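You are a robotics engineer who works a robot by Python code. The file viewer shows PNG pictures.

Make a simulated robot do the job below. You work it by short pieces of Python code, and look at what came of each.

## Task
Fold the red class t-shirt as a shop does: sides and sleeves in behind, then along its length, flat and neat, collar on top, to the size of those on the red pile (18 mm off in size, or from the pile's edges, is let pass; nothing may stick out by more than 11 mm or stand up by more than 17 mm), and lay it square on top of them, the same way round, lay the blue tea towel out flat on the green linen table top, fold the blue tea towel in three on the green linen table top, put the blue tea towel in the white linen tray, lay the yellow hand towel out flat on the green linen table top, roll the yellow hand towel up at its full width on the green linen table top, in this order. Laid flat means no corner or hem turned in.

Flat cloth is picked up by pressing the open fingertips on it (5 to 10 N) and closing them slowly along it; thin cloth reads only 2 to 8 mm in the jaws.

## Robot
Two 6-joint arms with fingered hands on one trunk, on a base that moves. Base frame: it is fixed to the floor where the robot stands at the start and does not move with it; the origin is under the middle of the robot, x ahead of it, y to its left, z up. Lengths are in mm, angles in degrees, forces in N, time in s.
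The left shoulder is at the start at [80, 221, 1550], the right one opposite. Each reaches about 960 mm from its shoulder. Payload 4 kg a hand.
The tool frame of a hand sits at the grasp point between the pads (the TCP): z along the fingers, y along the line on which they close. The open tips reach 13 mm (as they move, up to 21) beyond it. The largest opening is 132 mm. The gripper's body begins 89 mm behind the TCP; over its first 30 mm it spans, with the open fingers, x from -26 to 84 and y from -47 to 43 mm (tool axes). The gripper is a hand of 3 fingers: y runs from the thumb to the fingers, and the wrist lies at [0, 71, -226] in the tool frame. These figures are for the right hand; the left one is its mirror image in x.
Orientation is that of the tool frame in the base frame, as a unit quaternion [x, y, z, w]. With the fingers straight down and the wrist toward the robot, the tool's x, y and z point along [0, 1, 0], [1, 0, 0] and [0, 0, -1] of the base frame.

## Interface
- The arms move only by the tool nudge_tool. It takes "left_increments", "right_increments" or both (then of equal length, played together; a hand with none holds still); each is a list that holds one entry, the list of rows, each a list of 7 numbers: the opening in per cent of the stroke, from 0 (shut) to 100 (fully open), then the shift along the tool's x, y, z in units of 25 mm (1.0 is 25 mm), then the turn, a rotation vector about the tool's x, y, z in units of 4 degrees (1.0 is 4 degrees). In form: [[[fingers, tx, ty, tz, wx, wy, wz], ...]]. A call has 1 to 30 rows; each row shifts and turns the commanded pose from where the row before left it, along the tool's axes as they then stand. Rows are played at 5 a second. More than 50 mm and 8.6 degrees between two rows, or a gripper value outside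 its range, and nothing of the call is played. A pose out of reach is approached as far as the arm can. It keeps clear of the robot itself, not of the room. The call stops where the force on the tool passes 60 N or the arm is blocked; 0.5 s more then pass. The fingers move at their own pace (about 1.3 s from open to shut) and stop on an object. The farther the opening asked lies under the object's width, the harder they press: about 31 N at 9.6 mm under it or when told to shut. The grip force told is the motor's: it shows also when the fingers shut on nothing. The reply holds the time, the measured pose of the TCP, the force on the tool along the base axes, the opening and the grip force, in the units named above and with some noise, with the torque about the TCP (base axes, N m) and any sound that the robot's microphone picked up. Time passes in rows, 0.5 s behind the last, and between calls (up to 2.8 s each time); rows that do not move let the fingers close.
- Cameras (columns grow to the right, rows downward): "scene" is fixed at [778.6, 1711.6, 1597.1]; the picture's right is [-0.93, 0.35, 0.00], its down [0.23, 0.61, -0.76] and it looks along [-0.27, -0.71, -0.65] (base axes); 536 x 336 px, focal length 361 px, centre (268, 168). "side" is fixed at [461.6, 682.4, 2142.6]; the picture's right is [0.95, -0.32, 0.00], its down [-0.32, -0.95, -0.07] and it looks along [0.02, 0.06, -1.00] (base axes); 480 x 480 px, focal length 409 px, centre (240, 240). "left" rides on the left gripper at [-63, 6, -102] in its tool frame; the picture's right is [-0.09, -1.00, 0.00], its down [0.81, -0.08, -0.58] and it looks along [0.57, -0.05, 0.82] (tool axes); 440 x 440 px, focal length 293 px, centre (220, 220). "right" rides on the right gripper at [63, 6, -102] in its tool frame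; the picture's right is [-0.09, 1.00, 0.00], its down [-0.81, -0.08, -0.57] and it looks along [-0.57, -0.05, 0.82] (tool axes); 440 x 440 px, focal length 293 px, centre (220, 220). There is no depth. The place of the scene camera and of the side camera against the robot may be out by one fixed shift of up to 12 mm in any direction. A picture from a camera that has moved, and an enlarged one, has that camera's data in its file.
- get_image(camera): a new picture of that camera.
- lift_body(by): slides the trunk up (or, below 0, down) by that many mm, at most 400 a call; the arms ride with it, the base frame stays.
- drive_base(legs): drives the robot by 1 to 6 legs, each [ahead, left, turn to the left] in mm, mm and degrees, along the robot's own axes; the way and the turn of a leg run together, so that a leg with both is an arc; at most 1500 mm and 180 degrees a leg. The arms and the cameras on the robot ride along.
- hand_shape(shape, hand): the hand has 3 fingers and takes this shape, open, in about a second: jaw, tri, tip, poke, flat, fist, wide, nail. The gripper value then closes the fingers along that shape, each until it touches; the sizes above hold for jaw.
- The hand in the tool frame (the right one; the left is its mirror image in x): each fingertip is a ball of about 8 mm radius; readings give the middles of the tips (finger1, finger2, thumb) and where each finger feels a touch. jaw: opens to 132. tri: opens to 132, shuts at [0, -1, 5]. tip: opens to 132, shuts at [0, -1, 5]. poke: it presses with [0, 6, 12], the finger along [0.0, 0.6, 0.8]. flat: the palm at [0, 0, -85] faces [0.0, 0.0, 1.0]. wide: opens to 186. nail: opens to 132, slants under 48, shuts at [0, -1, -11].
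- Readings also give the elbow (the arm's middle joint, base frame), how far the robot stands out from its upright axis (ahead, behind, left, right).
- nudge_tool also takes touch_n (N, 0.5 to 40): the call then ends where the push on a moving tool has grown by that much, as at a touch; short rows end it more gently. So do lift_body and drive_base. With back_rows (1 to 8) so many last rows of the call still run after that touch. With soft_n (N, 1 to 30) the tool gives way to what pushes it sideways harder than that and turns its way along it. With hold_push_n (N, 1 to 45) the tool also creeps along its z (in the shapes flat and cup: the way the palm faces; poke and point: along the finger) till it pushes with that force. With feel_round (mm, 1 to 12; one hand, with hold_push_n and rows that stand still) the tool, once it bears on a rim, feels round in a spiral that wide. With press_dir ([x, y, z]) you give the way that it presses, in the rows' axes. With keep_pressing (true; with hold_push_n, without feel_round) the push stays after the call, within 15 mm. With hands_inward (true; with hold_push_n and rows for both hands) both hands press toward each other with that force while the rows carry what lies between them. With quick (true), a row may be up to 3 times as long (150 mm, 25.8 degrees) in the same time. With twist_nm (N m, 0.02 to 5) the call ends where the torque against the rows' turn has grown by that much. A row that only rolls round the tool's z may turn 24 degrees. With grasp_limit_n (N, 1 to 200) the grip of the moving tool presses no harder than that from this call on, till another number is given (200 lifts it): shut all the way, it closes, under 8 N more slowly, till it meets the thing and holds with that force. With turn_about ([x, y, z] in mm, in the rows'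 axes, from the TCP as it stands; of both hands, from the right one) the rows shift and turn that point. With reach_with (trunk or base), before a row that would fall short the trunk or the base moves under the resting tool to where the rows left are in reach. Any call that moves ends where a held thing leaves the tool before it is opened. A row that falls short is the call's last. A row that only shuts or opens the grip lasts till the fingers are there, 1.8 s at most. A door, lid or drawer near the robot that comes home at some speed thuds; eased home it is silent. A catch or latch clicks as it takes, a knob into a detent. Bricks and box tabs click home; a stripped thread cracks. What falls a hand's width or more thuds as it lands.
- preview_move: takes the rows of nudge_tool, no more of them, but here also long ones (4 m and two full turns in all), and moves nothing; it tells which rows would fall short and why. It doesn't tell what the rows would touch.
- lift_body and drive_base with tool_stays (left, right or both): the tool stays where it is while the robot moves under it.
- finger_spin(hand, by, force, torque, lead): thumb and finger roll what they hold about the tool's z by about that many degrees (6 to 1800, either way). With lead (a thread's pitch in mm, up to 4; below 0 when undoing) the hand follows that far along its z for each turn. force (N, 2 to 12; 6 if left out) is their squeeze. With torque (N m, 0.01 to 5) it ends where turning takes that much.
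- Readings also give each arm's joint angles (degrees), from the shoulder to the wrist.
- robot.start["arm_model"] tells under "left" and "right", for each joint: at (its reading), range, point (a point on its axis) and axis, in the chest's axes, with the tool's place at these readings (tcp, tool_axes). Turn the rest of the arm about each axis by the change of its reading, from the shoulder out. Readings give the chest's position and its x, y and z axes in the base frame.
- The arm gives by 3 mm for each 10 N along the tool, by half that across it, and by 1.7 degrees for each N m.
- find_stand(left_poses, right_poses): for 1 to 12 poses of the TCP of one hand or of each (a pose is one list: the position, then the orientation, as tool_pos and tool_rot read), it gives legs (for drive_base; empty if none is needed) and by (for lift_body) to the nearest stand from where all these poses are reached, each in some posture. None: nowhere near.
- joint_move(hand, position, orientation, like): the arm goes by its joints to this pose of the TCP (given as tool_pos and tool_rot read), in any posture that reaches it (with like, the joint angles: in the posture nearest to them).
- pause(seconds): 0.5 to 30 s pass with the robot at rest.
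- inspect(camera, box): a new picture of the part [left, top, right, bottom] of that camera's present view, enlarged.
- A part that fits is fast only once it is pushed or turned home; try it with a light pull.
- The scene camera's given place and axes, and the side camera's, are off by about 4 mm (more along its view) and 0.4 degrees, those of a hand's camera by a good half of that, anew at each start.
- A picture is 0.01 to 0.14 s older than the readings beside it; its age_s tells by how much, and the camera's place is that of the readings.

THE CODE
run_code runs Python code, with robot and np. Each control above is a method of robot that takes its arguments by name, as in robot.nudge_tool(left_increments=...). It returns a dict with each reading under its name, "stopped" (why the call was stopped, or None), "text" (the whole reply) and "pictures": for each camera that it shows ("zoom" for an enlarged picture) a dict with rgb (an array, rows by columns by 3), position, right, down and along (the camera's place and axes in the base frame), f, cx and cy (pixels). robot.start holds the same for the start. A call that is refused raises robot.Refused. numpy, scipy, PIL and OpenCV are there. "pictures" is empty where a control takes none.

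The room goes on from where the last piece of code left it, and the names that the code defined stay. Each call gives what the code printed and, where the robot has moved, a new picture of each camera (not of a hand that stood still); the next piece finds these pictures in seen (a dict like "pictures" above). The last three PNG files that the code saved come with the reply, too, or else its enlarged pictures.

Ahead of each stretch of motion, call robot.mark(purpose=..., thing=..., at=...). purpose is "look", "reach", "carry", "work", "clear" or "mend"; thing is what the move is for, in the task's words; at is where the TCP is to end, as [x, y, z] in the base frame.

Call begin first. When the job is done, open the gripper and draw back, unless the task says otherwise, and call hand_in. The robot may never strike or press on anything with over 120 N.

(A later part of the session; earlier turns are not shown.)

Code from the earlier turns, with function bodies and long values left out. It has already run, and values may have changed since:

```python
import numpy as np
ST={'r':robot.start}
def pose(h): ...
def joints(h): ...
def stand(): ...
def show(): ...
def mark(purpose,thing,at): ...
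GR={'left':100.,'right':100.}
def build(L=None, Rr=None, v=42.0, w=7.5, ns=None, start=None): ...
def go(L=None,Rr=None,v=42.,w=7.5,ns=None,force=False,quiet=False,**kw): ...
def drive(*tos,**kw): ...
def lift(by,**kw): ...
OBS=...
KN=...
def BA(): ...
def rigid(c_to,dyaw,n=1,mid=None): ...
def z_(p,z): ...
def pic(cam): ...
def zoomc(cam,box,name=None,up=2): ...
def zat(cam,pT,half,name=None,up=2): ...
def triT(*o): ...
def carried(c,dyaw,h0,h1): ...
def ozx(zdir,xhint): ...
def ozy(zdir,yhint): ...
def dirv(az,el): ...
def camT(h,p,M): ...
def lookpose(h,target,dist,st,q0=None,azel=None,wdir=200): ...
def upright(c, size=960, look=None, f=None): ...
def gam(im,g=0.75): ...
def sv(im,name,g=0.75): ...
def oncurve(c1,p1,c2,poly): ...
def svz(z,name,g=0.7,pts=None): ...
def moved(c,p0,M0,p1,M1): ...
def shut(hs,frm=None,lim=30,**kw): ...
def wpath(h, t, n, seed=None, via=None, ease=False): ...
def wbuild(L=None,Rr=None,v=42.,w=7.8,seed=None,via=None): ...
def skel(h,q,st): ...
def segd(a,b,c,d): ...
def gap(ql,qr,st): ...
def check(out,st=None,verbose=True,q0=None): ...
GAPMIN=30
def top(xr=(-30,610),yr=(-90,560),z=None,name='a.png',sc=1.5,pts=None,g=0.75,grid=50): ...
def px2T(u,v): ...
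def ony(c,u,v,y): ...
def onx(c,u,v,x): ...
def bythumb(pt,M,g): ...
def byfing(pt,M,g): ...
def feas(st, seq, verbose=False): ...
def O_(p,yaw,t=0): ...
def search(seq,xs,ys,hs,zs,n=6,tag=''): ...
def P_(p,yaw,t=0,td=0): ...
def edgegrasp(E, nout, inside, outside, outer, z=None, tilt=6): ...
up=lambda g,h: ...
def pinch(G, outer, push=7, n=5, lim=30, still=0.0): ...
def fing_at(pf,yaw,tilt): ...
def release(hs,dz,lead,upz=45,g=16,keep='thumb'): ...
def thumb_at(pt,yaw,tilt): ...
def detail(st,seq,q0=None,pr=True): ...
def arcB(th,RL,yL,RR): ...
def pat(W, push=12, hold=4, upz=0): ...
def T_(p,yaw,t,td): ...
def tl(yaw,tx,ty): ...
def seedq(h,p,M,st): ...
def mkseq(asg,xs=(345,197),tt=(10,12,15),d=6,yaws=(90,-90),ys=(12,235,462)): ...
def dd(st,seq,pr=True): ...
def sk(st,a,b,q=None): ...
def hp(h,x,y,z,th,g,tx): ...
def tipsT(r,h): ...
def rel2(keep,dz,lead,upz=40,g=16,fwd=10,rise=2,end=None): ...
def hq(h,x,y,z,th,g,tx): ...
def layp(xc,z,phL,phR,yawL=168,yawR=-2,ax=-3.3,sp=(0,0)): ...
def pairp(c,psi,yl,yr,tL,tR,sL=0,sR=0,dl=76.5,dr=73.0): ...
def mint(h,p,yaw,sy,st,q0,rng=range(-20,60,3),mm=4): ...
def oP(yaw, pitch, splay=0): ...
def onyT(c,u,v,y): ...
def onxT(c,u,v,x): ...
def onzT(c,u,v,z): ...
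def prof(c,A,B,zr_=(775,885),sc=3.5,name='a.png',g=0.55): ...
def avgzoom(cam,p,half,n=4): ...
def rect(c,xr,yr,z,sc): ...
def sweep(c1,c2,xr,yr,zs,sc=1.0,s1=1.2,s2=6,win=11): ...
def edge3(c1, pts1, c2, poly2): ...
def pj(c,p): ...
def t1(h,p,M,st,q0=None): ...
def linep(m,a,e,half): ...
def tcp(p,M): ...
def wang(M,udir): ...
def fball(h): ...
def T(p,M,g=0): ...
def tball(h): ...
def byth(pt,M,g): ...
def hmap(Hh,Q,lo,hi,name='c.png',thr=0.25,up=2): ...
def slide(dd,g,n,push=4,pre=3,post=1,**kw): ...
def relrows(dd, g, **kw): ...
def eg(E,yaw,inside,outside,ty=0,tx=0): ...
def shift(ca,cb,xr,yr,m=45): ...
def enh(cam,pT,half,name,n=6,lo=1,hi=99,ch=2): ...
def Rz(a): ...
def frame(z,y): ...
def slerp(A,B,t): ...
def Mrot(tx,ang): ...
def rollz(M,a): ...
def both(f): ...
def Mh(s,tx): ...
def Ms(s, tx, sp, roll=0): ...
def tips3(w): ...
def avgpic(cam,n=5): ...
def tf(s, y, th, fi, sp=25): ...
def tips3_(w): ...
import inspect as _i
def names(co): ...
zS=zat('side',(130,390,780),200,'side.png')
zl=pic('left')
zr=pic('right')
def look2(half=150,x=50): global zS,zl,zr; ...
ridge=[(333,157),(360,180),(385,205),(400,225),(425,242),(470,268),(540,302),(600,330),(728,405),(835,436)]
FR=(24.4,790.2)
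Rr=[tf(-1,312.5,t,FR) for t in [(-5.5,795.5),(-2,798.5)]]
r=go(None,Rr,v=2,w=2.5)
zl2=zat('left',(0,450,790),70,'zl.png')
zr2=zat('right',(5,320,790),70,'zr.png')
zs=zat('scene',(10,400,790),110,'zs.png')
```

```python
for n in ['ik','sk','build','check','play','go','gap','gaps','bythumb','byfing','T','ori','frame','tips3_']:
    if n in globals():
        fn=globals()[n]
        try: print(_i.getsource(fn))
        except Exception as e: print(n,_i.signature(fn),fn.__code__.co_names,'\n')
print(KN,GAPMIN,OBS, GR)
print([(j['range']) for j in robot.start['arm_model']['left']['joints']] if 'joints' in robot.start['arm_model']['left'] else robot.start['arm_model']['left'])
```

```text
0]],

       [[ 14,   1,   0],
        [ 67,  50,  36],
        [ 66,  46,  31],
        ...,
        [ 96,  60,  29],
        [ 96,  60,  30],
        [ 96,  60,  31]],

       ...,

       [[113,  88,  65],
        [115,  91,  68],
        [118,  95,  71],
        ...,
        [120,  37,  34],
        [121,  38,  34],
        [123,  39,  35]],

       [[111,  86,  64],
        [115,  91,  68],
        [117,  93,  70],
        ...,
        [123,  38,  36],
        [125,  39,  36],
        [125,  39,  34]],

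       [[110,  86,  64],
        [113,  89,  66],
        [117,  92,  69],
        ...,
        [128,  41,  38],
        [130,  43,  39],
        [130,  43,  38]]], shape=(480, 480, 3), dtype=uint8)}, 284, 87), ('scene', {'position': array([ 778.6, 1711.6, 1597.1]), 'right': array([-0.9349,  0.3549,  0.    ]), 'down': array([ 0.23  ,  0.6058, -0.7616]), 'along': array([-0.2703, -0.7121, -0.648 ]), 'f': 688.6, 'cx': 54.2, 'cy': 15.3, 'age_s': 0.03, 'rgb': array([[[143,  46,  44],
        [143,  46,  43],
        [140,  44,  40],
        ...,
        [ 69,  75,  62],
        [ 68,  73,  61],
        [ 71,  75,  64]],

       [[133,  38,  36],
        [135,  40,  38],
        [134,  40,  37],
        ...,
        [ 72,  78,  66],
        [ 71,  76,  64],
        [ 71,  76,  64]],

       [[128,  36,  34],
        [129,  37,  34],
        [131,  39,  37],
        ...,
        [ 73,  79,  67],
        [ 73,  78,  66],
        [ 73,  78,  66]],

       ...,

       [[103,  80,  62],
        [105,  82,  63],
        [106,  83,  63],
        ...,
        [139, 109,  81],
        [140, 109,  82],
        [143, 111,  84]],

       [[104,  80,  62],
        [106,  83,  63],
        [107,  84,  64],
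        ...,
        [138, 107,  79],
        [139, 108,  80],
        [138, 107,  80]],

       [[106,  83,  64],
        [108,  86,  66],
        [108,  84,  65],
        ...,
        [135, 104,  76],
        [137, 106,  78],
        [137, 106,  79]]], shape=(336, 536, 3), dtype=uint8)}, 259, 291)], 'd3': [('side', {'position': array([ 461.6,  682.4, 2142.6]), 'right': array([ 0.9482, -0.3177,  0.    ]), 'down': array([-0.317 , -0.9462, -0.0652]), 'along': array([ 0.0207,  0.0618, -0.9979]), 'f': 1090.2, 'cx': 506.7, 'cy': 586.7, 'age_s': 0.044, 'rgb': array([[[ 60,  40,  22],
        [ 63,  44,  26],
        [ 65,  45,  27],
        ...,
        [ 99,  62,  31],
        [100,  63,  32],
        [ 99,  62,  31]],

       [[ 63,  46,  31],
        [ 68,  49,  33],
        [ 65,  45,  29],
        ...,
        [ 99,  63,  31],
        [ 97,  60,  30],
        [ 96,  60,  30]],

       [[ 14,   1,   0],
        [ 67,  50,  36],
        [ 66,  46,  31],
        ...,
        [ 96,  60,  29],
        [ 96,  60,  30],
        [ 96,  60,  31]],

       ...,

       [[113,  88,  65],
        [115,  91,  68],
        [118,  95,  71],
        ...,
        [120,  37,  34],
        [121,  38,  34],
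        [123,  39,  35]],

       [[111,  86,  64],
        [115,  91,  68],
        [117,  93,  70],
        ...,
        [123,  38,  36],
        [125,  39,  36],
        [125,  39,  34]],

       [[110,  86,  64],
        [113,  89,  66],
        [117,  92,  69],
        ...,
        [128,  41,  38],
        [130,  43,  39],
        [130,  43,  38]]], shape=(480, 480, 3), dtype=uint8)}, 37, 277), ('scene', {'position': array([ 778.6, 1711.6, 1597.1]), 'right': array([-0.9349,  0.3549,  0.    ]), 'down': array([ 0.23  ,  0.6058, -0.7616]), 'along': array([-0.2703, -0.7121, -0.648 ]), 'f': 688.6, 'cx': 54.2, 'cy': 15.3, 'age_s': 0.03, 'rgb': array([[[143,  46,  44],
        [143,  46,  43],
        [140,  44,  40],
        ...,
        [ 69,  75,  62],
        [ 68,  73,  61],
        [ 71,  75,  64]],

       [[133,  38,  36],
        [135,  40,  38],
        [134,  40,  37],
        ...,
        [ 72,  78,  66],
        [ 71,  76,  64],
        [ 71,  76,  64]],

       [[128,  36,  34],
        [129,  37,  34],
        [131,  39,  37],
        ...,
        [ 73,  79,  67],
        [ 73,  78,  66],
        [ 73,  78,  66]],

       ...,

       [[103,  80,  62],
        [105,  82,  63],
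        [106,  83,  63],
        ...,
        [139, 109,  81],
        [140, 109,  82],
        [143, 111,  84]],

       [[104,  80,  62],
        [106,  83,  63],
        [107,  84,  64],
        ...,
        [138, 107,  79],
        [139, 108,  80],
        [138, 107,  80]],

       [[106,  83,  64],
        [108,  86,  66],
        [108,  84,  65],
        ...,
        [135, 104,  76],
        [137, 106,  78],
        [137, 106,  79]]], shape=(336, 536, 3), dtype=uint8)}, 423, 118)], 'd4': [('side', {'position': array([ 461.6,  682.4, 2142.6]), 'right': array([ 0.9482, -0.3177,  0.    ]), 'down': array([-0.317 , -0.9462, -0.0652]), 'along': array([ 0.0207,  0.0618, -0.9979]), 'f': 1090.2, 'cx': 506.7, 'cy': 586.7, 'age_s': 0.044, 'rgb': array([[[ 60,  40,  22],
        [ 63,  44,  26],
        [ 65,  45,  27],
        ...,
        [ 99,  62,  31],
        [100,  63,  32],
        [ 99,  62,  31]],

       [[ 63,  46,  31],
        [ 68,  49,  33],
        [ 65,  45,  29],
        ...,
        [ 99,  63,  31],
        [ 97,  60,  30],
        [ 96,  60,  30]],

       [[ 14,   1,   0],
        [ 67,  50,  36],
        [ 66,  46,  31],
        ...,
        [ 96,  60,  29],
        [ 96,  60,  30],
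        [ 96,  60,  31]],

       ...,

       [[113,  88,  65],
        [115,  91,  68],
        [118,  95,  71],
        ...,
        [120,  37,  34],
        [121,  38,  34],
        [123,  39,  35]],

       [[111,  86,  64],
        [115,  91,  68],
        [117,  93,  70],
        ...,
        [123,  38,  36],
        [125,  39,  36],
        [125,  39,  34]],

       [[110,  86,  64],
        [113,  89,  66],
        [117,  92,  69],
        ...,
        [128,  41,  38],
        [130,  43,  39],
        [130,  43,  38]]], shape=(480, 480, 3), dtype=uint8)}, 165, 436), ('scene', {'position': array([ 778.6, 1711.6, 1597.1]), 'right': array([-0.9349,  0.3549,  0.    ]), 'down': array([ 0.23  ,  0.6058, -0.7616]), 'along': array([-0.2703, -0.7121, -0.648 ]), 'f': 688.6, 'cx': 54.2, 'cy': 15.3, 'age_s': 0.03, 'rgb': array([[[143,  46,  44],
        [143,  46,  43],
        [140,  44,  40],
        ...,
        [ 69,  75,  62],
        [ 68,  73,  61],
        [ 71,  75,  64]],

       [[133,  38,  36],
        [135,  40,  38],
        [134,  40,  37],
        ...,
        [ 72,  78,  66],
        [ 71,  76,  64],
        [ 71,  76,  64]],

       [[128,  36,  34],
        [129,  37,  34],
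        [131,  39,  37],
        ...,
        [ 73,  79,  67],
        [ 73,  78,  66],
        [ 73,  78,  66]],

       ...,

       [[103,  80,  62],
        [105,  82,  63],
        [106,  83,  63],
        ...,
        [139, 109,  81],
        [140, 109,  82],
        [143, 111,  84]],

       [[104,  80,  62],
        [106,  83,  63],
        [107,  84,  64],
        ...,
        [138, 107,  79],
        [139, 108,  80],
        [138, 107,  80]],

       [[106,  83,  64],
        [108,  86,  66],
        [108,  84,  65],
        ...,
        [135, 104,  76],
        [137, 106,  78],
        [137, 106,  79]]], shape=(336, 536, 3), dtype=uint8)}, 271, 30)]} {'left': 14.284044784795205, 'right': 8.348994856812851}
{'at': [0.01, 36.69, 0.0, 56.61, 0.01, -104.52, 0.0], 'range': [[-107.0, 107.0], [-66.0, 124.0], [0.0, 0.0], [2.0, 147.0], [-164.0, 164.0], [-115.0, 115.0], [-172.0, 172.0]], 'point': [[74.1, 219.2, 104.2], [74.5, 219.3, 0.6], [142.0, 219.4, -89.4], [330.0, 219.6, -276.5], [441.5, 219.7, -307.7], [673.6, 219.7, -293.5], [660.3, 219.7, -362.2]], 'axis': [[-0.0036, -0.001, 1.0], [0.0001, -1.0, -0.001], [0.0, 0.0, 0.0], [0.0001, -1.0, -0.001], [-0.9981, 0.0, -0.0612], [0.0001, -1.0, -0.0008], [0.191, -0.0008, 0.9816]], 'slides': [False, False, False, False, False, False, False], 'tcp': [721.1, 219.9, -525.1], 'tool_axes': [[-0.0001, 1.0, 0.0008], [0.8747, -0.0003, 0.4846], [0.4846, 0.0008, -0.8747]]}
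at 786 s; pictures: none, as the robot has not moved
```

```python
YC=388.5
def W4(s,x,z,th=60,yin=38,yout=102,dz=0,dx=0,yc=None):
    # thumb ball at (x, yc+s*yin, z); lower finger ball at (x+dx, yc+s*yout, z+dz)
    yc=YC if yc is None else yc
    a=np.array([x,yc+s*yin,z],float); b=np.array([x+dx,yc+s*yout,z+dz],float)
    D=np.linalg.norm(b-a); d=np.sqrt(D*D-145)/2; g=(d-8)/.66
    lt=np.array([12*s,2*d,1.]); tt=np.array([0,-d,4.])
    A=frame(lt,[0,0,1]); B=frame(b-a,[np.sin(np.radians(th)),0,-np.cos(np.radians(th))])
    M=B@A.T
    return (a-M@tt,M,float(g))
w_=W4(1,0,790); print(tips3(w_),w_[2]); w_=W4(-1,0,790); print(tips3(w_),w_[1].round(2))
import itertools
for th in (45,60):
  for bx,ch in itertools.product((-300,-380,-460,-540),(1587,1450,1300)):
    st=(bx,395,0,ch); q={'left':np.array([0,10,80,60,-60,-80.]),'right':np.array([0,10,80,-60,-60,80.])}
    o=[]
    for x,z in ((-25,776),(120,800),(260,800)):
        a,gp,q=sk(st,W4(1,x,z,th),W4(-1,x,z,th),q); o.append((a[0][1:3],a[1][1:3],round(gp[0]) if hasattr(gp,'__len__') else round(gp)))
    print(th,bx,ch,o,a[0][3],a[1][3])
print(joints('left'),joints('right'))
```

```text
[array([  0. , 490.5, 790. ]), array([ 11.8, 486. , 810.4]), array([  0. , 426.5, 790. ])] 35.49771251459916
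[array([ 11.8, 291. , 810.4]), array([  0. , 286.5, 790. ]), array([  0. , 350.5, 790. ])] [[ 0.49  0.08  0.87]
 [ 0.19 -0.98 -0.02]
 [ 0.85  0.17 -0.5 ]]
45 -300 1587 [((12, 0), (0, 43), 41), ((0, 54), (0, 53), 34), ((0, 38), (0, 39), 34)] [-15, 10, 40, 79, -29, 13] [-14, 9, 41, 78, -30, 14]
45 -300 1450 [((0, 14), (0, 23), 34), ((48, 0), (0, 42), 7), ((78, 0), (0, 61), -10)] [-33, -4, 77, 164, 19, -62] [-14, -5, 85, 43, -45, 56]
45 -300 1300 [((0, 15), (0, 15), 34), ((0, 19), (0, 19), 34), ((0, 36), (0, 36), 34)] [-15, -6, 111, 32, -65, 76] [-14, -6, 111, 32, -66, 75]
45 -380 1587 [((0, 50), (0, 49), 34), ((0, 52), (0, 53), 34), ((19, 10), (18, 10), 35)] [-13, 29, 12, 92, -29, -4] [-12, 29, 12, 91, -30, -4]
45 -380 1450 [((0, 36), (0, 35), 34), ((0, 53), (0, 53), 34), ((0, 68), (0, 68), 34)] [-12, 8, 70, 45, -45, 52] [-11, 8, 70, 46, -46, 52]
45 -380 1300 [((0, 18), (0, 18), 34), ((0, 28), (0, 28), 34), ((0, 49), (0, 49), 34)] [-12, 6, 98, 34, -65, 72] [-11, 6, 98, 34, -66, 71]
45 -460 1587 [((0, 52), (0, 53), 34), ((0, 31), (0, 32), 34), ((65, 10), (64, 10), 40)] [-12, 33, 12, 82, -29, 6] [-11, 33, 12, 81, -29, 6]
45 -460 1450 [((0, 45), (0, 45), 34), ((0, 65), (0, 64), 34), ((0, 46), (0, 46), 34)] [-10, 23, 48, 52, -42, 43] [-10, 23, 48, 51, -43, 43]
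45 -460 1300 [((0, 25), (0, 24), 34), ((0, 39), (0, 39), 34), ((0, 52), (0, 51), 34)] [-10, 18, 82, 36, -63, 68] [-10, 18, 82, 36, -64, 67]
45 -540 1587 [((0, 37), (0, 38), 34), ((30, 10), (29, 10), 36), ((117, 10), (116, 10), 48)] [-11, 37, 12, 76, -29, 12] [-10, 37, 12, 76, -29, 12]
45 -540 1450 [((0, 56), (0, 56), 34), ((0, 63), (0, 64), 34), ((24, 10), (23, 10), 36)] [-9, 44, 12, 68, -34, 22] [-9, 44, 12, 68, -34, 21]
45 -540 1300 [((0, 34), (0, 33), 34), ((0, 50), (0, 49), 34), ((0, 57), (0, 57), 34)] [-9, 32, 59, 40, -58, 61] [-8, 32, 60, 40, -58, 60]
60 -300 1587 [((40, 0), (0, 17), 66), ((0, 19), (0, 40), 34), ((0, 10), (0, 15), 34)] [-17, 19, 12, 135, -35, -52] [-16, 16, 17, -50, 34, 132]
60 -300 1450 [((36, 0), (30, 0), 65), ((20, 0), (21, 0), 18), ((52, 0), (33, 0), -3)] [-31, -6, 73, 164, 4, -69] [-17, -7, 71, -85, 24, 172]
60 -300 1300 [((6, 0), (6, 0), 34), ((0, 23), (0, 23), 34), ((0, 37), (0, 37), 34)] [-17, -12, 110, 35, -46, 62] [-16, -13, 110, 36, -46, 61]
60 -380 1587 [((11, 0), (0, 44), 43), ((0, 36), (0, 31), 34), ((32, 10), (31, 10), 37)] [-14, 25, 12, 118, -30, -36] [-13, 25, 12, -63, 31, 144]
60 -380 1450 [((0, 35), (0, 35), 34), ((0, 50), (0, 50), 34), ((0, 64), (0, 65), 34)] [-14, 4, 66, 64, -31, 25] [-13, 4, 67, 64, -31, 25]
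60 -380 1300 [((0, 24), (0, 24), 34), ((0, 30), (0, 30), 34), ((0, 49), (0, 49), 34)] [-14, -1, 98, 38, -48, 58] [-13, -1, 98, 39, -49, 57]
60 -460 1587 [((0, 15), (0, 36), 34), ((7, 10), (6, 10), 35), ((72, 10), (71, 10), 42)] [-12, 31, 12, 103, -28, -20] [-11, 31, 12, -77, 28, 160]
60 -460 1450 [((0, 44), (0, 43), 34), ((0, 61), (0, 61), 34), ((0, 43), (0, 44), 34)] [-11, 20, 45, 74, -31, 13] [-10, 19, 46, 73, -31, 13]
60 -460 1300 [((0, 29), (0, 28), 34), ((0, 40), (0, 40), 34), ((0, 64), (0, 63), 34)] [-11, 11, 83, 42, -47, 53] [-10, 11, 84, 42, -48, 53]
60 -540 1587 [((5, 10), (4, 10), 35), ((41, 10), (40, 10), 38), ((120, 10), (119, 1), 49)] [-11, 35, 12, 92, -27, -9] [-10, 35, 12, -88, 27, 171]
60 -540 1450 [((0, 54), (0, 53), 34), ((0, 60), (0, 61), 34), ((24, 10), (22, 10), 36)] [-10, 40, 12, 92, -29, -9] [-9, 40, 12, 92, -30, -9]
60 -540 1300 [((0, 36), (0, 36), 34), ((0, 52), (0, 52), 34), ((0, 61), (0, 62), 34)] [-10, 25, 63, 47, -44, 46] [-9, 25, 64, 47, -45, 45]
[  -9.8   -0.5   59.    26.8 -100.8   -3.4] [  -5.8    2.5   54.9   23.9 -103.    -7.3]
at 786 s; pictures: none, as the robot has not moved
```

```python
L=[tf(1,473.6,(-21,800),(14.3,790.8)),tf(1,473.6,(-27,801),(14.3,791.5))]
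Rr=[tf(-1,312.5,(-12,798),(24,790.2)),tf(-1,312.5,(-22,799),(26,791))]
up_=lambda w,d:(w[0]+np.array(d,float),w[1],w[2])
L.append(up_(L[-1],(0,0,14))); Rr.append(up_(Rr[-1],(0,0,14)))
mark('clear','yellow hand towel',(0,390,815))
r=go(L,Rr,v=4,w=3)
L=[up_(L[-1],(15,12,45)),W4(1,75,927)]; Rr=[up_(Rr[-1],(15,-12,45)),W4(-1,75,927)]
out=build(L,Rr,v=30,w=7); print(check(out))
look2(150,40)
```

```text
t 788.4 stand [-2.9880e+02  4.0240e+02 -4.0000e-01  1.5884e+03] stopped None
  left [ -6.8 475.6 816.2] y [ 1.    0.   -0.09] z [-0.08 -0.43 -0.9 ] w 25.8 g 0.1 F [0.4 0.  1. ] q [ -10.   -2.   63.   27. -104.   -2.]
  right [  1.4 311.1 816.5] y [ 1.    0.   -0.05] z [-0.05  0.42 -0.91] w 33.7 g 0.1 F [0.4 0.3 1. ] q [  -6.   -3.   65.   24. -105.   -6.]
left rows 15 err (0, 0) margin (1, 2, [-6.0, -5.0, 75.0, 26.0, -114.0, -1.0]) jump 53 qend [-44. -30.  93.  15.  -3.  87.]
right rows 15 err (0, 0) margin (2, 2, [-5.0, -5.0, 75.0, 24.0, -113.0, -3.0]) jump 14 qend [-37. -31.  94.  69.  -8.  30.]
gap (34, 2, 2, 15)
True
at 788 s; pictures: scene, right, left, side, left.png, right.png, side.png
```

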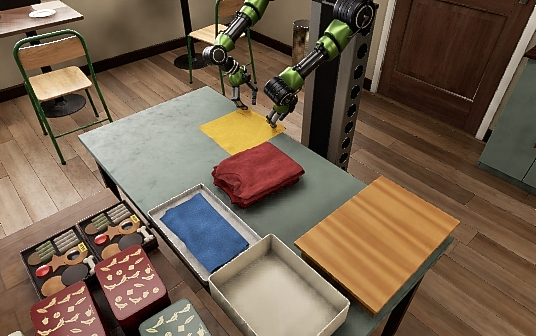

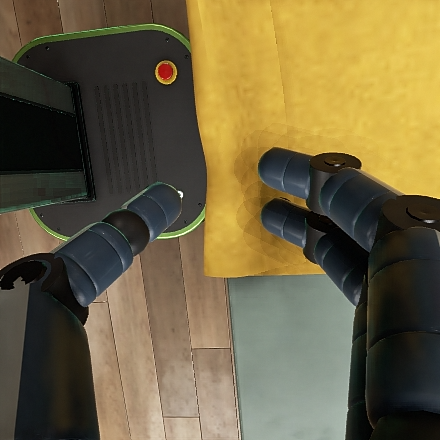

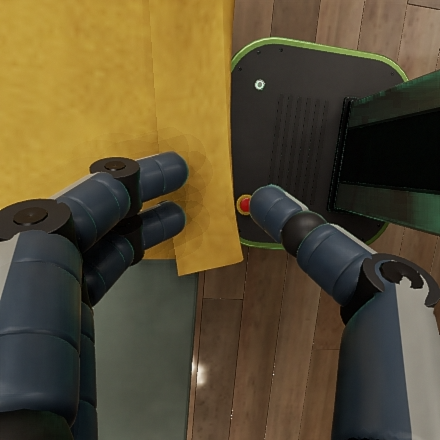

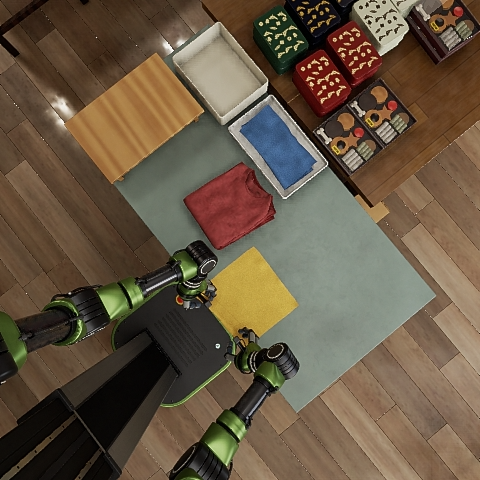

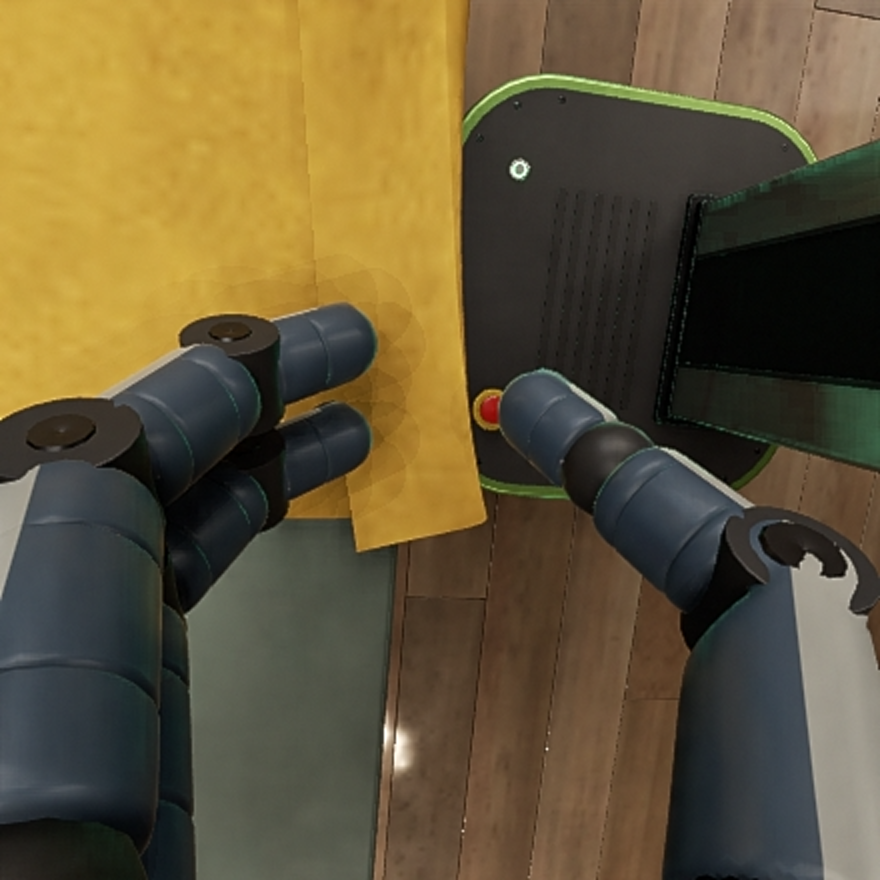

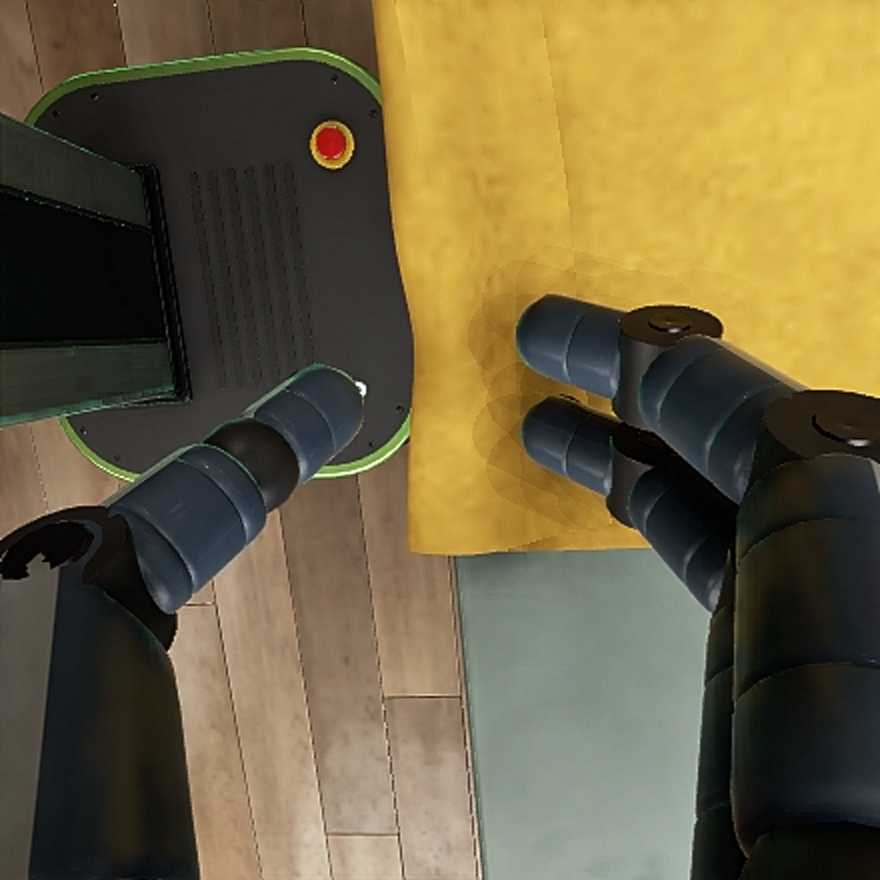

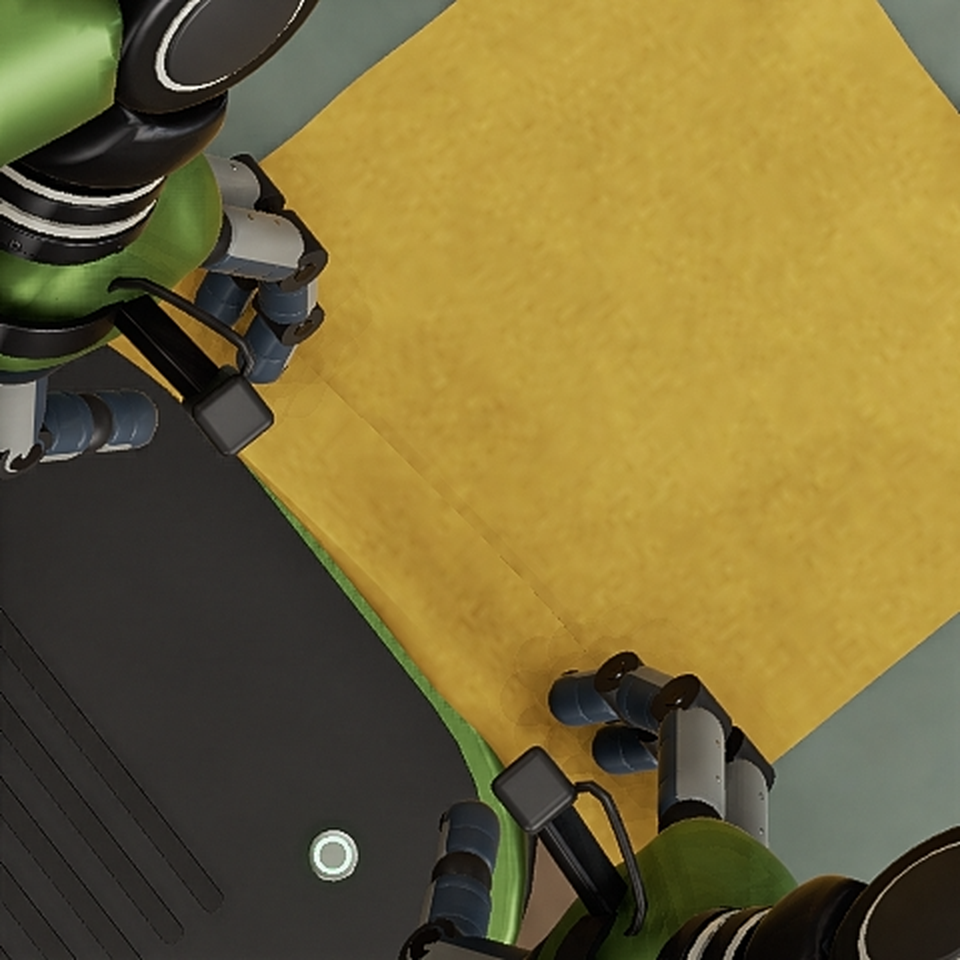

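```python
for th in (50,60):
  for bx,ch in itertools.product((-420,-480,-540),(1450,1350,1250)):
    st=(bx,395,0,ch); q={'left':np.array([0,10,80,40,-50,50.]),'right':np.array([0,10,80,40,-50,50.])}
    o=[]
    for x,z in ((-45,790),(120,800),(260,800)):
        a,gp,q=sk(st,W4(1,x,z,th),W4(-1,x,z,th),q); o.append((a[0][1],a[0][2],a[0][3]))
    print(th,bx,ch,o)
```

```text
50 -420 1450 [(0, 36, [-35, -30, 100, 36, -21, 68]), (0, 57, [-17, -9, 86, 46, -38, 52]), (0, 58, [-12, 13, 60, 52, -40, 42])]
50 -420 1350 [(0, 27, [-35, -35, 120, 22, -34, 84]), (0, 41, [-17, -12, 106, 35, -51, 67]), (0, 62, [-12, 9, 83, 39, -53, 60])]
50 -420 1250 [(0, 10, [-35, -36, 137, 16, -50, 92]), (0, 26, [-17, -10, 121, 29, -65, 77]), (0, 49, [-12, 10, 98, 33, -66, 71])]
50 -480 1450 [(0, 44, [-26, -22, 95, 44, -29, 56]), (0, 66, [-14, 0, 77, 48, -40, 48]), (0, 38, [-10, 26, 40, 60, -37, 31])]
50 -480 1350 [(0, 32, [-26, -27, 115, 30, -42, 73]), (0, 50, [-14, -3, 97, 37, -53, 64]), (0, 64, [-10, 19, 69, 42, -51, 56])]
50 -480 1250 [(0, 15, [-25, -26, 132, 24, -57, 83]), (0, 35, [-14, -1, 112, 31, -67, 75]), (0, 51, [-10, 19, 86, 35, -64, 68])]
50 -540 1450 [(0, 51, [-20, -15, 89, 46, -34, 52]), (0, 63, [-12, 10, 65, 51, -40, 44]), (22, 10, [-10, 43, 12, 75, -32, 12])]
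50 -540 1350 [(0, 38, [-20, -18, 109, 34, -47, 68]), (0, 60, [-12, 6, 87, 39, -53, 61]), (0, 48, [-9, 31, 50, 47, -46, 48])]
50 -540 1250 [(0, 22, [-20, -17, 125, 28, -62, 79]), (0, 45, [-12, 8, 102, 33, -66, 72]), (0, 55, [-9, 29, 70, 38, -60, 63])]
60 -420 1450 [(0, 36, [-42, -30, 94, 45, -5, 56]), (0, 55, [-19, -11, 82, 60, -27, 31]), (0, 55, [-12, 11, 57, 68, -31, 21])]
60 -420 1350 [(0, 30, [-41, -36, 115, 11, -19, 90]), (0, 44, [-19, -15, 103, 40, -38, 56]), (0, 65, [-12, 6, 82, 45, -42, 48])]
60 -420 1250 [(0, 14, [-41, -39, 133, 7, -34, 95]), (0, 27, [-19, -15, 120, 30, -52, 69]), (0, 48, [-12, 6, 99, 36, -54, 62])]
60 -480 1450 [(0, 42, [-29, -24, 90, 63, -16, 32]), (0, 64, [-15, -2, 74, 62, -30, 28]), (0, 35, [-11, 25, 37, 79, -30, 7])]
60 -480 1350 [(0, 35, [-29, -29, 112, 33, -27, 64]), (0, 52, [-15, -6, 95, 42, -41, 52]), (0, 67, [-11, 16, 69, 49, -41, 43])]
60 -480 1250 [(0, 18, [-29, -31, 129, 22, -41, 78]), (0, 35, [-15, -6, 112, 33, -54, 66]), (0, 60, [-11, 15, 87, 38, -53, 59])]
60 -540 1450 [(0, 50, [-22, -16, 85, 63, -23, 30]), (0, 60, [-13, 8, 62, 66, -31, 23]), (24, 10, [-10, 40, 12, 92, -29, -9])]
60 -540 1350 [(0, 41, [-22, -21, 106, 39, -33, 57]), (0, 61, [-13, 3, 86, 45, -42, 49]), (0, 49, [-10, 27, 51, 56, -38, 34])]
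60 -540 1250 [(0, 23, [-22, -22, 124, 28, -47, 71]), (0, 45, [-13, 3, 102, 35, -55, 63]), (0, 65, [-10, 25, 73, 41, -50, 54])]
at 788 s; pictures: none, as the robot has not moved
```

```python
show()
st0=stand(); DX=st0[0]+520; DZ=st0[3]-1350
pl,Ml=pose('left'); pr,Mr=pose('right')
THT=58
L=[(pl+[25,6,30],Ml,24),W4(1,-45+DX,792+DZ,THT)]; Rr=[(pr+[25,-6,30],Mr,27),W4(-1,-45+DX,792+DZ,THT)]
out=build(L,Rr,v=35,w=7); print(check(out))
```

```text
t 788.4 stand [-2.9880e+02  4.0240e+02 -4.0000e-01  1.5884e+03] stopped None
  left [ -6.8 475.6 816.2] y [ 1.    0.   -0.09] z [-0.08 -0.43 -0.9 ] w 25.8 g 0.1 F [0.4 0.  1. ] q [ -10.   -2.   63.   27. -104.   -2.]
  right [  1.4 311.1 816.5] y [ 1.    0.   -0.05] z [-0.05  0.42 -0.91] w 33.7 g 0.1 F [0.4 0.3 1. ] q [  -6.   -3.   65.   24. -105.   -6.]
left rows 15 err (0, 0) margin (4, 2, [-7.0, -2.0, 69.0, 26.0, -111.0, -1.0]) jump 12 qend [-25. -23. 109.  34. -34.  64.]
right rows 15 err (0, 0) margin (5, 2, [-6.0, -2.0, 69.0, 24.0, -110.0, -4.0]) jump 10 qend [-20. -24. 110.  39. -37.  57.]
gap (34, 2, 2, 15)
True
at 788 s; pictures: none, as the robot has not moved
```

```python
mark('reach','yellow hand towel',(-45,388,792))
r=go(L,Rr,v=35,w=7,quiet=True)
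drive((-520,402.4,-0.4))
lift(1350-stand()[3])
print(tipsT(ST,'left'),tipsT(ST,'right'))
look2(150,40)
```

```text
t 794.6 stand [-5.2130e+02  4.0560e+02 -1.0000e-01  1.5867e+03] stopped None
  left [ -51.2  455.8 1039.4] y [0.09 0.98 0.17] z [ 0.85  0.02 -0.52] w 45.7 g 0.0 F [-0.4 -0.1 -1.2] q [-26. -23. 109.  31. -33.  66.]
  right [ -49.   319.9 1040. ] y [ 0.09 -0.98  0.17] z [ 0.85 -0.01 -0.52] w 46.8 g 0.1 F [-0.4  1.2  0.2] q [-19. -24. 110.  41. -38.  54.]
t 798.2 stand [-5.2110e+02  4.0560e+02 -1.0000e-01  1.3511e+03] stopped None
  left [-49.5 456.6 802. ] y [0.09 0.98 0.17] z [ 0.85  0.02 -0.52] w 45.7 g 0.1 F [-0.5  0.2  0.1] q [-26. -23. 109.  32. -33.  66.]
  right [-47.2 321.2 801.5] y [ 0.09 -0.98  0.17] z [ 0.85 -0.01 -0.53] w 46.8 g 0.1 F [ 0.5  0.4 -0.9] q [-19. -24. 110.  41. -37.  54.]
Traceback (most recent call last):
  File "code375", line 5, in <module>
    print(tipsT(ST,'left'),tipsT(ST,'right'))
          ~~~~~^^^^^^^^^^^
  File "code111", line 6, in tipsT
    f=r[h+'_fingertips'];p,M=pose(h)
      ~^^^^^^^^^^^^^^^^^
KeyError: 'left_fingertips'
at 798 s; pictures: scene, right, left, side
```

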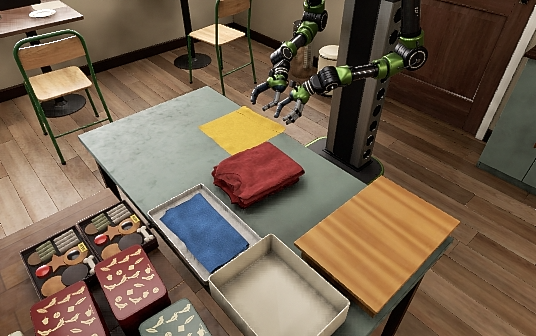

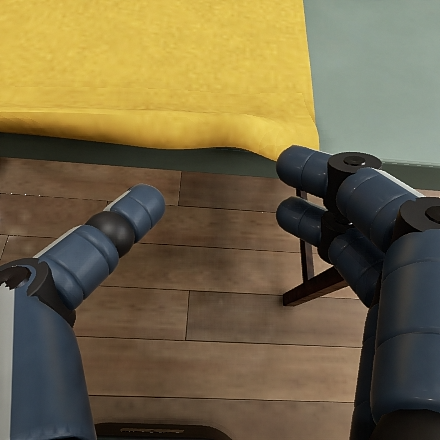

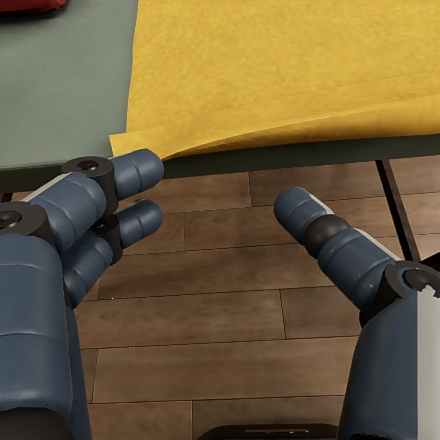

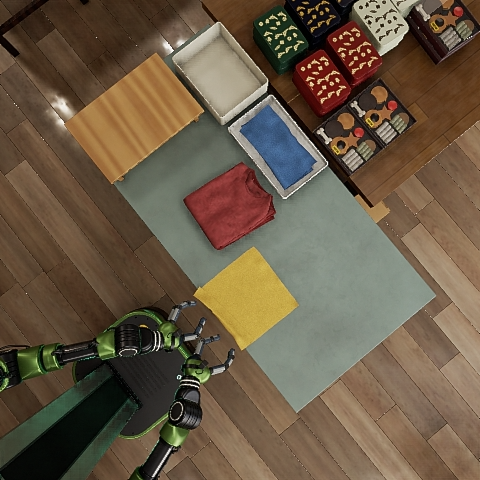

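```python
look2(150,20)
```

```text
at 798 s; pictures: left.png, right.png, side.png
```

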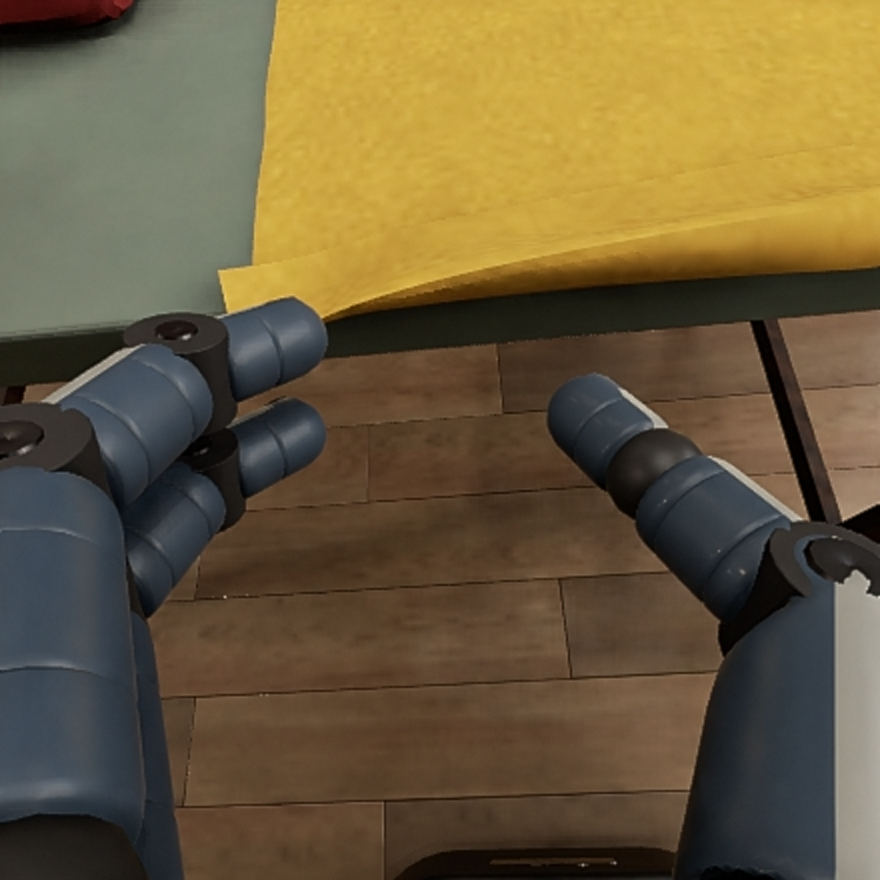

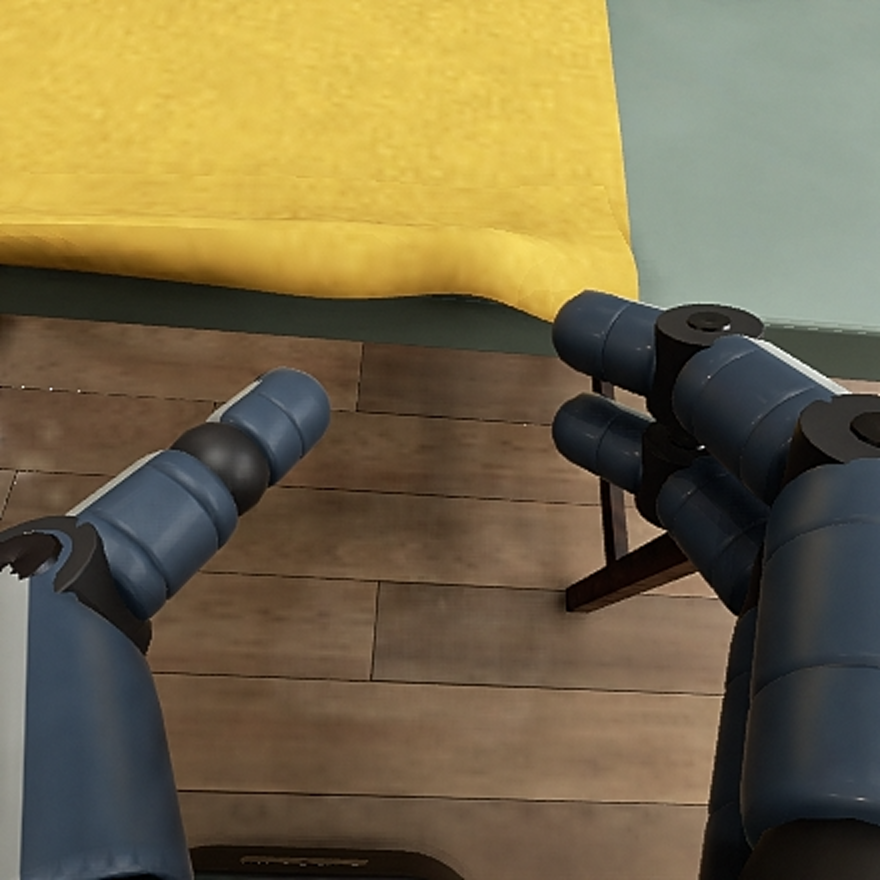

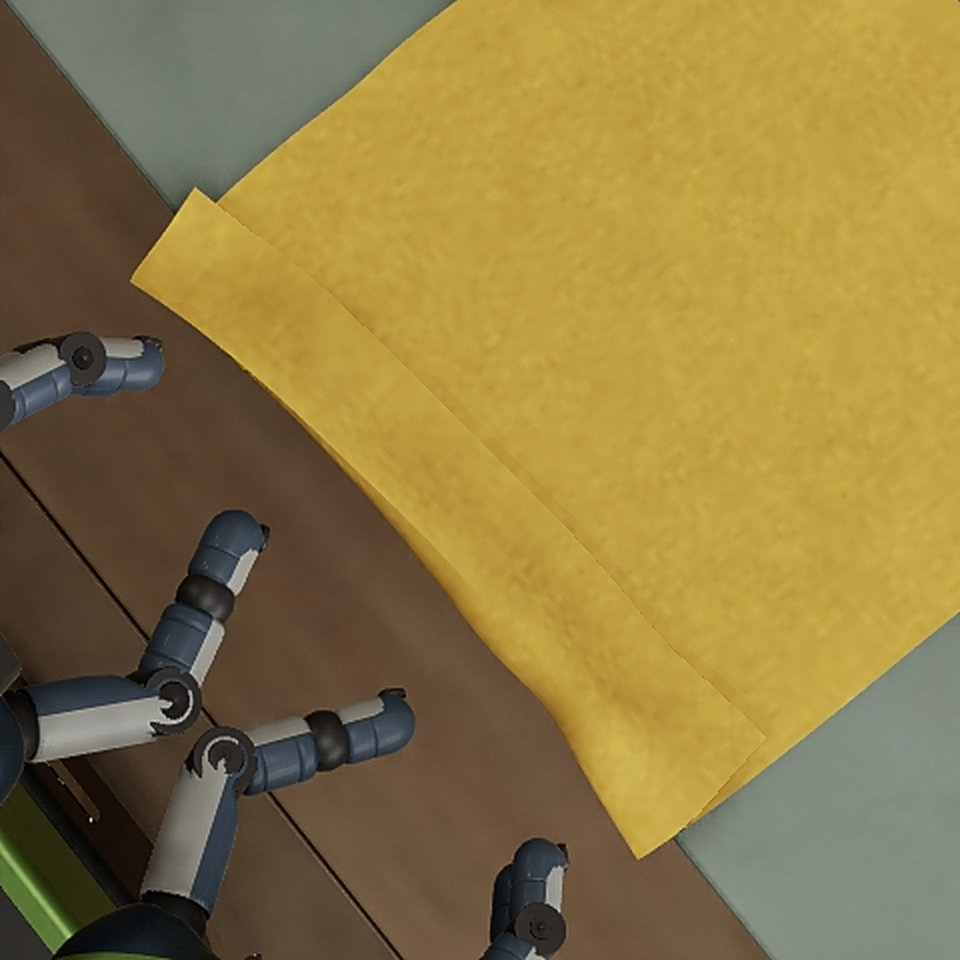

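```python
rearS=[(131,281),(200,331),(250,377),(300,425),(360,490),(420,562),(470,625),(530,688),(565,735),(600,800),(638,859)]
print('L lower'); 
for o in edge3(zl,[(330,319),(400,308),(480,298),(560,290),(680,280),(780,274),(870,268)],zS,rearS): print(o)
print('R lower')
for o in edge3(zr,[(5,265),(100,272),(200,285),(300,296),(380,298),(450,293),(500,303),(548,321)],zS,rearS): print(o)
print('crease')
cre=[(250,372),(300,420),(360,478),(420,540),(470,590)]
for o in edge3(zl,[(400,293),(480,269),(560,254),(680,230),(780,215)],zS,cre): print(o)
for uv in [(195,187),(310,280),(420,382),(570,528),(690,660),(767,738)]: print('hem',onzT(zS,*uv,783))
for uv in [(131,281),(638,859)]: print('end',onzT(zS,*uv,782))
print([onzT(zS,*uv,780) for uv in [(5,0),(172,209),(678,835),(772,958)]])
print([onzT(zl,*uv,780) for uv in [(5,333),(150,322)]],[onzT(zr,*uv,780) for uv in [(770,323),(875,330)]])
```

```text
L lower
(array([-18.6, 482.1, 796.2]), [0.1, 0.1])
(array([-16.1, 465.5, 794.7]), [0.1, 0.1])
(array([-13.7, 446. , 792.6]), [0.0, 0.0])
(array([-12.1, 426.5, 790.8]), [0.1, 0.1])
(array([-10.8, 396.9, 788.8]), [0.1, 0.1])
(array([-10.7, 372.7, 787.5]), [0.0, 0.0])
(array([-10.1, 350.8, 786. ]), [0.1, 0.1])
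R lower
(array([-11.7, 422.5, 792. ]), [0.1, 0.1])
(array([-10.8, 401.6, 791.3]), [0.1, 0.1])
(array([-10.5, 379.1, 789.1]), [0.0, 0.0])
(array([-10.2, 355.2, 787.9]), [0.0, 0.0])
(array([ -8.5, 335.4, 787.6]), [0.1, 0.1])
(array([ -8.2, 318.2, 791.6]), [0.0, 0.0])
(array([ -9.9, 305.8, 791.7]), [0.1, 0.1])
(array([-12.4, 293.1, 789.4]), [0.0, 0.0])
crease
(array([-14.4, 464. , 798.3]), [0.8, 0.8])
(array([-11.5, 445.8, 800.6]), [0.1, 0.1])
(array([ -9. , 427. , 800.3]), [0.1, 0.1])
(array([ -5.8, 399.2, 800.7]), [0.1, 0.1])
(array([ -3.4, 376. , 799.8]), [0.0, 0.0])
hem [  6.3 518.8 783. ]
hem [ 16.4 473.6 783. ]
hem [ 23.4 427.3 783. ]
hem [ 31.7 362.7 783. ]
hem [ 35.4 307.6 783. ]
hem [ 39.1 274.  783. ]
end [-27.7 508.4 782. ]
end [-15.5 270.1 782. ]
[array([ -4.3, 602.3, 780. ]), array([ -3.9, 518. , 780. ]), array([ -1.4, 267.7, 780. ]), array([ -2.3, 220.1, 780. ])]
[array([ -1.7, 582.2, 780. ]), array([ -2.4, 538.7, 780. ])] [array([2.000e-01, 2.266e+02, 7.800e+02]), array([  1. , 195.2, 780. ])]
at 798 s; pictures: none, as the robot has not moved
```

```python
def W(s,x,z,dz=0,dx=0,th=58): return W4(s,x,z,th,41,104,dz,dx)
L=[W(1,*a) for a in [(-31,778,7),(-13,777.5,7),(-12,784,4),(-9,790,2),(-3,795.5,0)]]
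Rr=[W(-1,*a) for a in [(-31,778,0),(-13,777.5,0),(-12,784,0),(-9,790,0),(-3,795.5,0)]]
mark('work','yellow hand towel',(-3,388,800))
r=go(L,Rr,v=4,w=3)
print(tipsT(r,'left'),tipsT(r,'right'))
look2(150,20)
```

```text
t 802.3 stand [-5.2100e+02  4.0550e+02 -1.0000e-01  1.3511e+03] stopped None
  left [ -2.7 459.  803. ] y [0.09 0.98 0.17] z [ 0.84  0.01 -0.54] w 46.1 g 0.0 F [0.4 0.1 0.5] q [-21. -16. 105.  36. -38.  61.]
  right [ -3.6 315.6 803.7] y [ 0.09 -0.98  0.17] z [ 0.85 -0.01 -0.53] w 47.2 g 0.0 F [-0.6  0.5  0. ] q [-15. -18. 106.  43. -42.  52.]
[array([ 10.4, 487.9, 815.2]), array([ -1.5, 492.7, 795.1]), array([ -2.3, 427.8, 795.7])] [array([  9.7, 288.2, 816.7]), array([ -2.8, 281.7, 796.2]), array([ -3.7, 347.3, 796. ])]
at 802 s; pictures: scene, right, left, side, left.png, right.png, side.png
```

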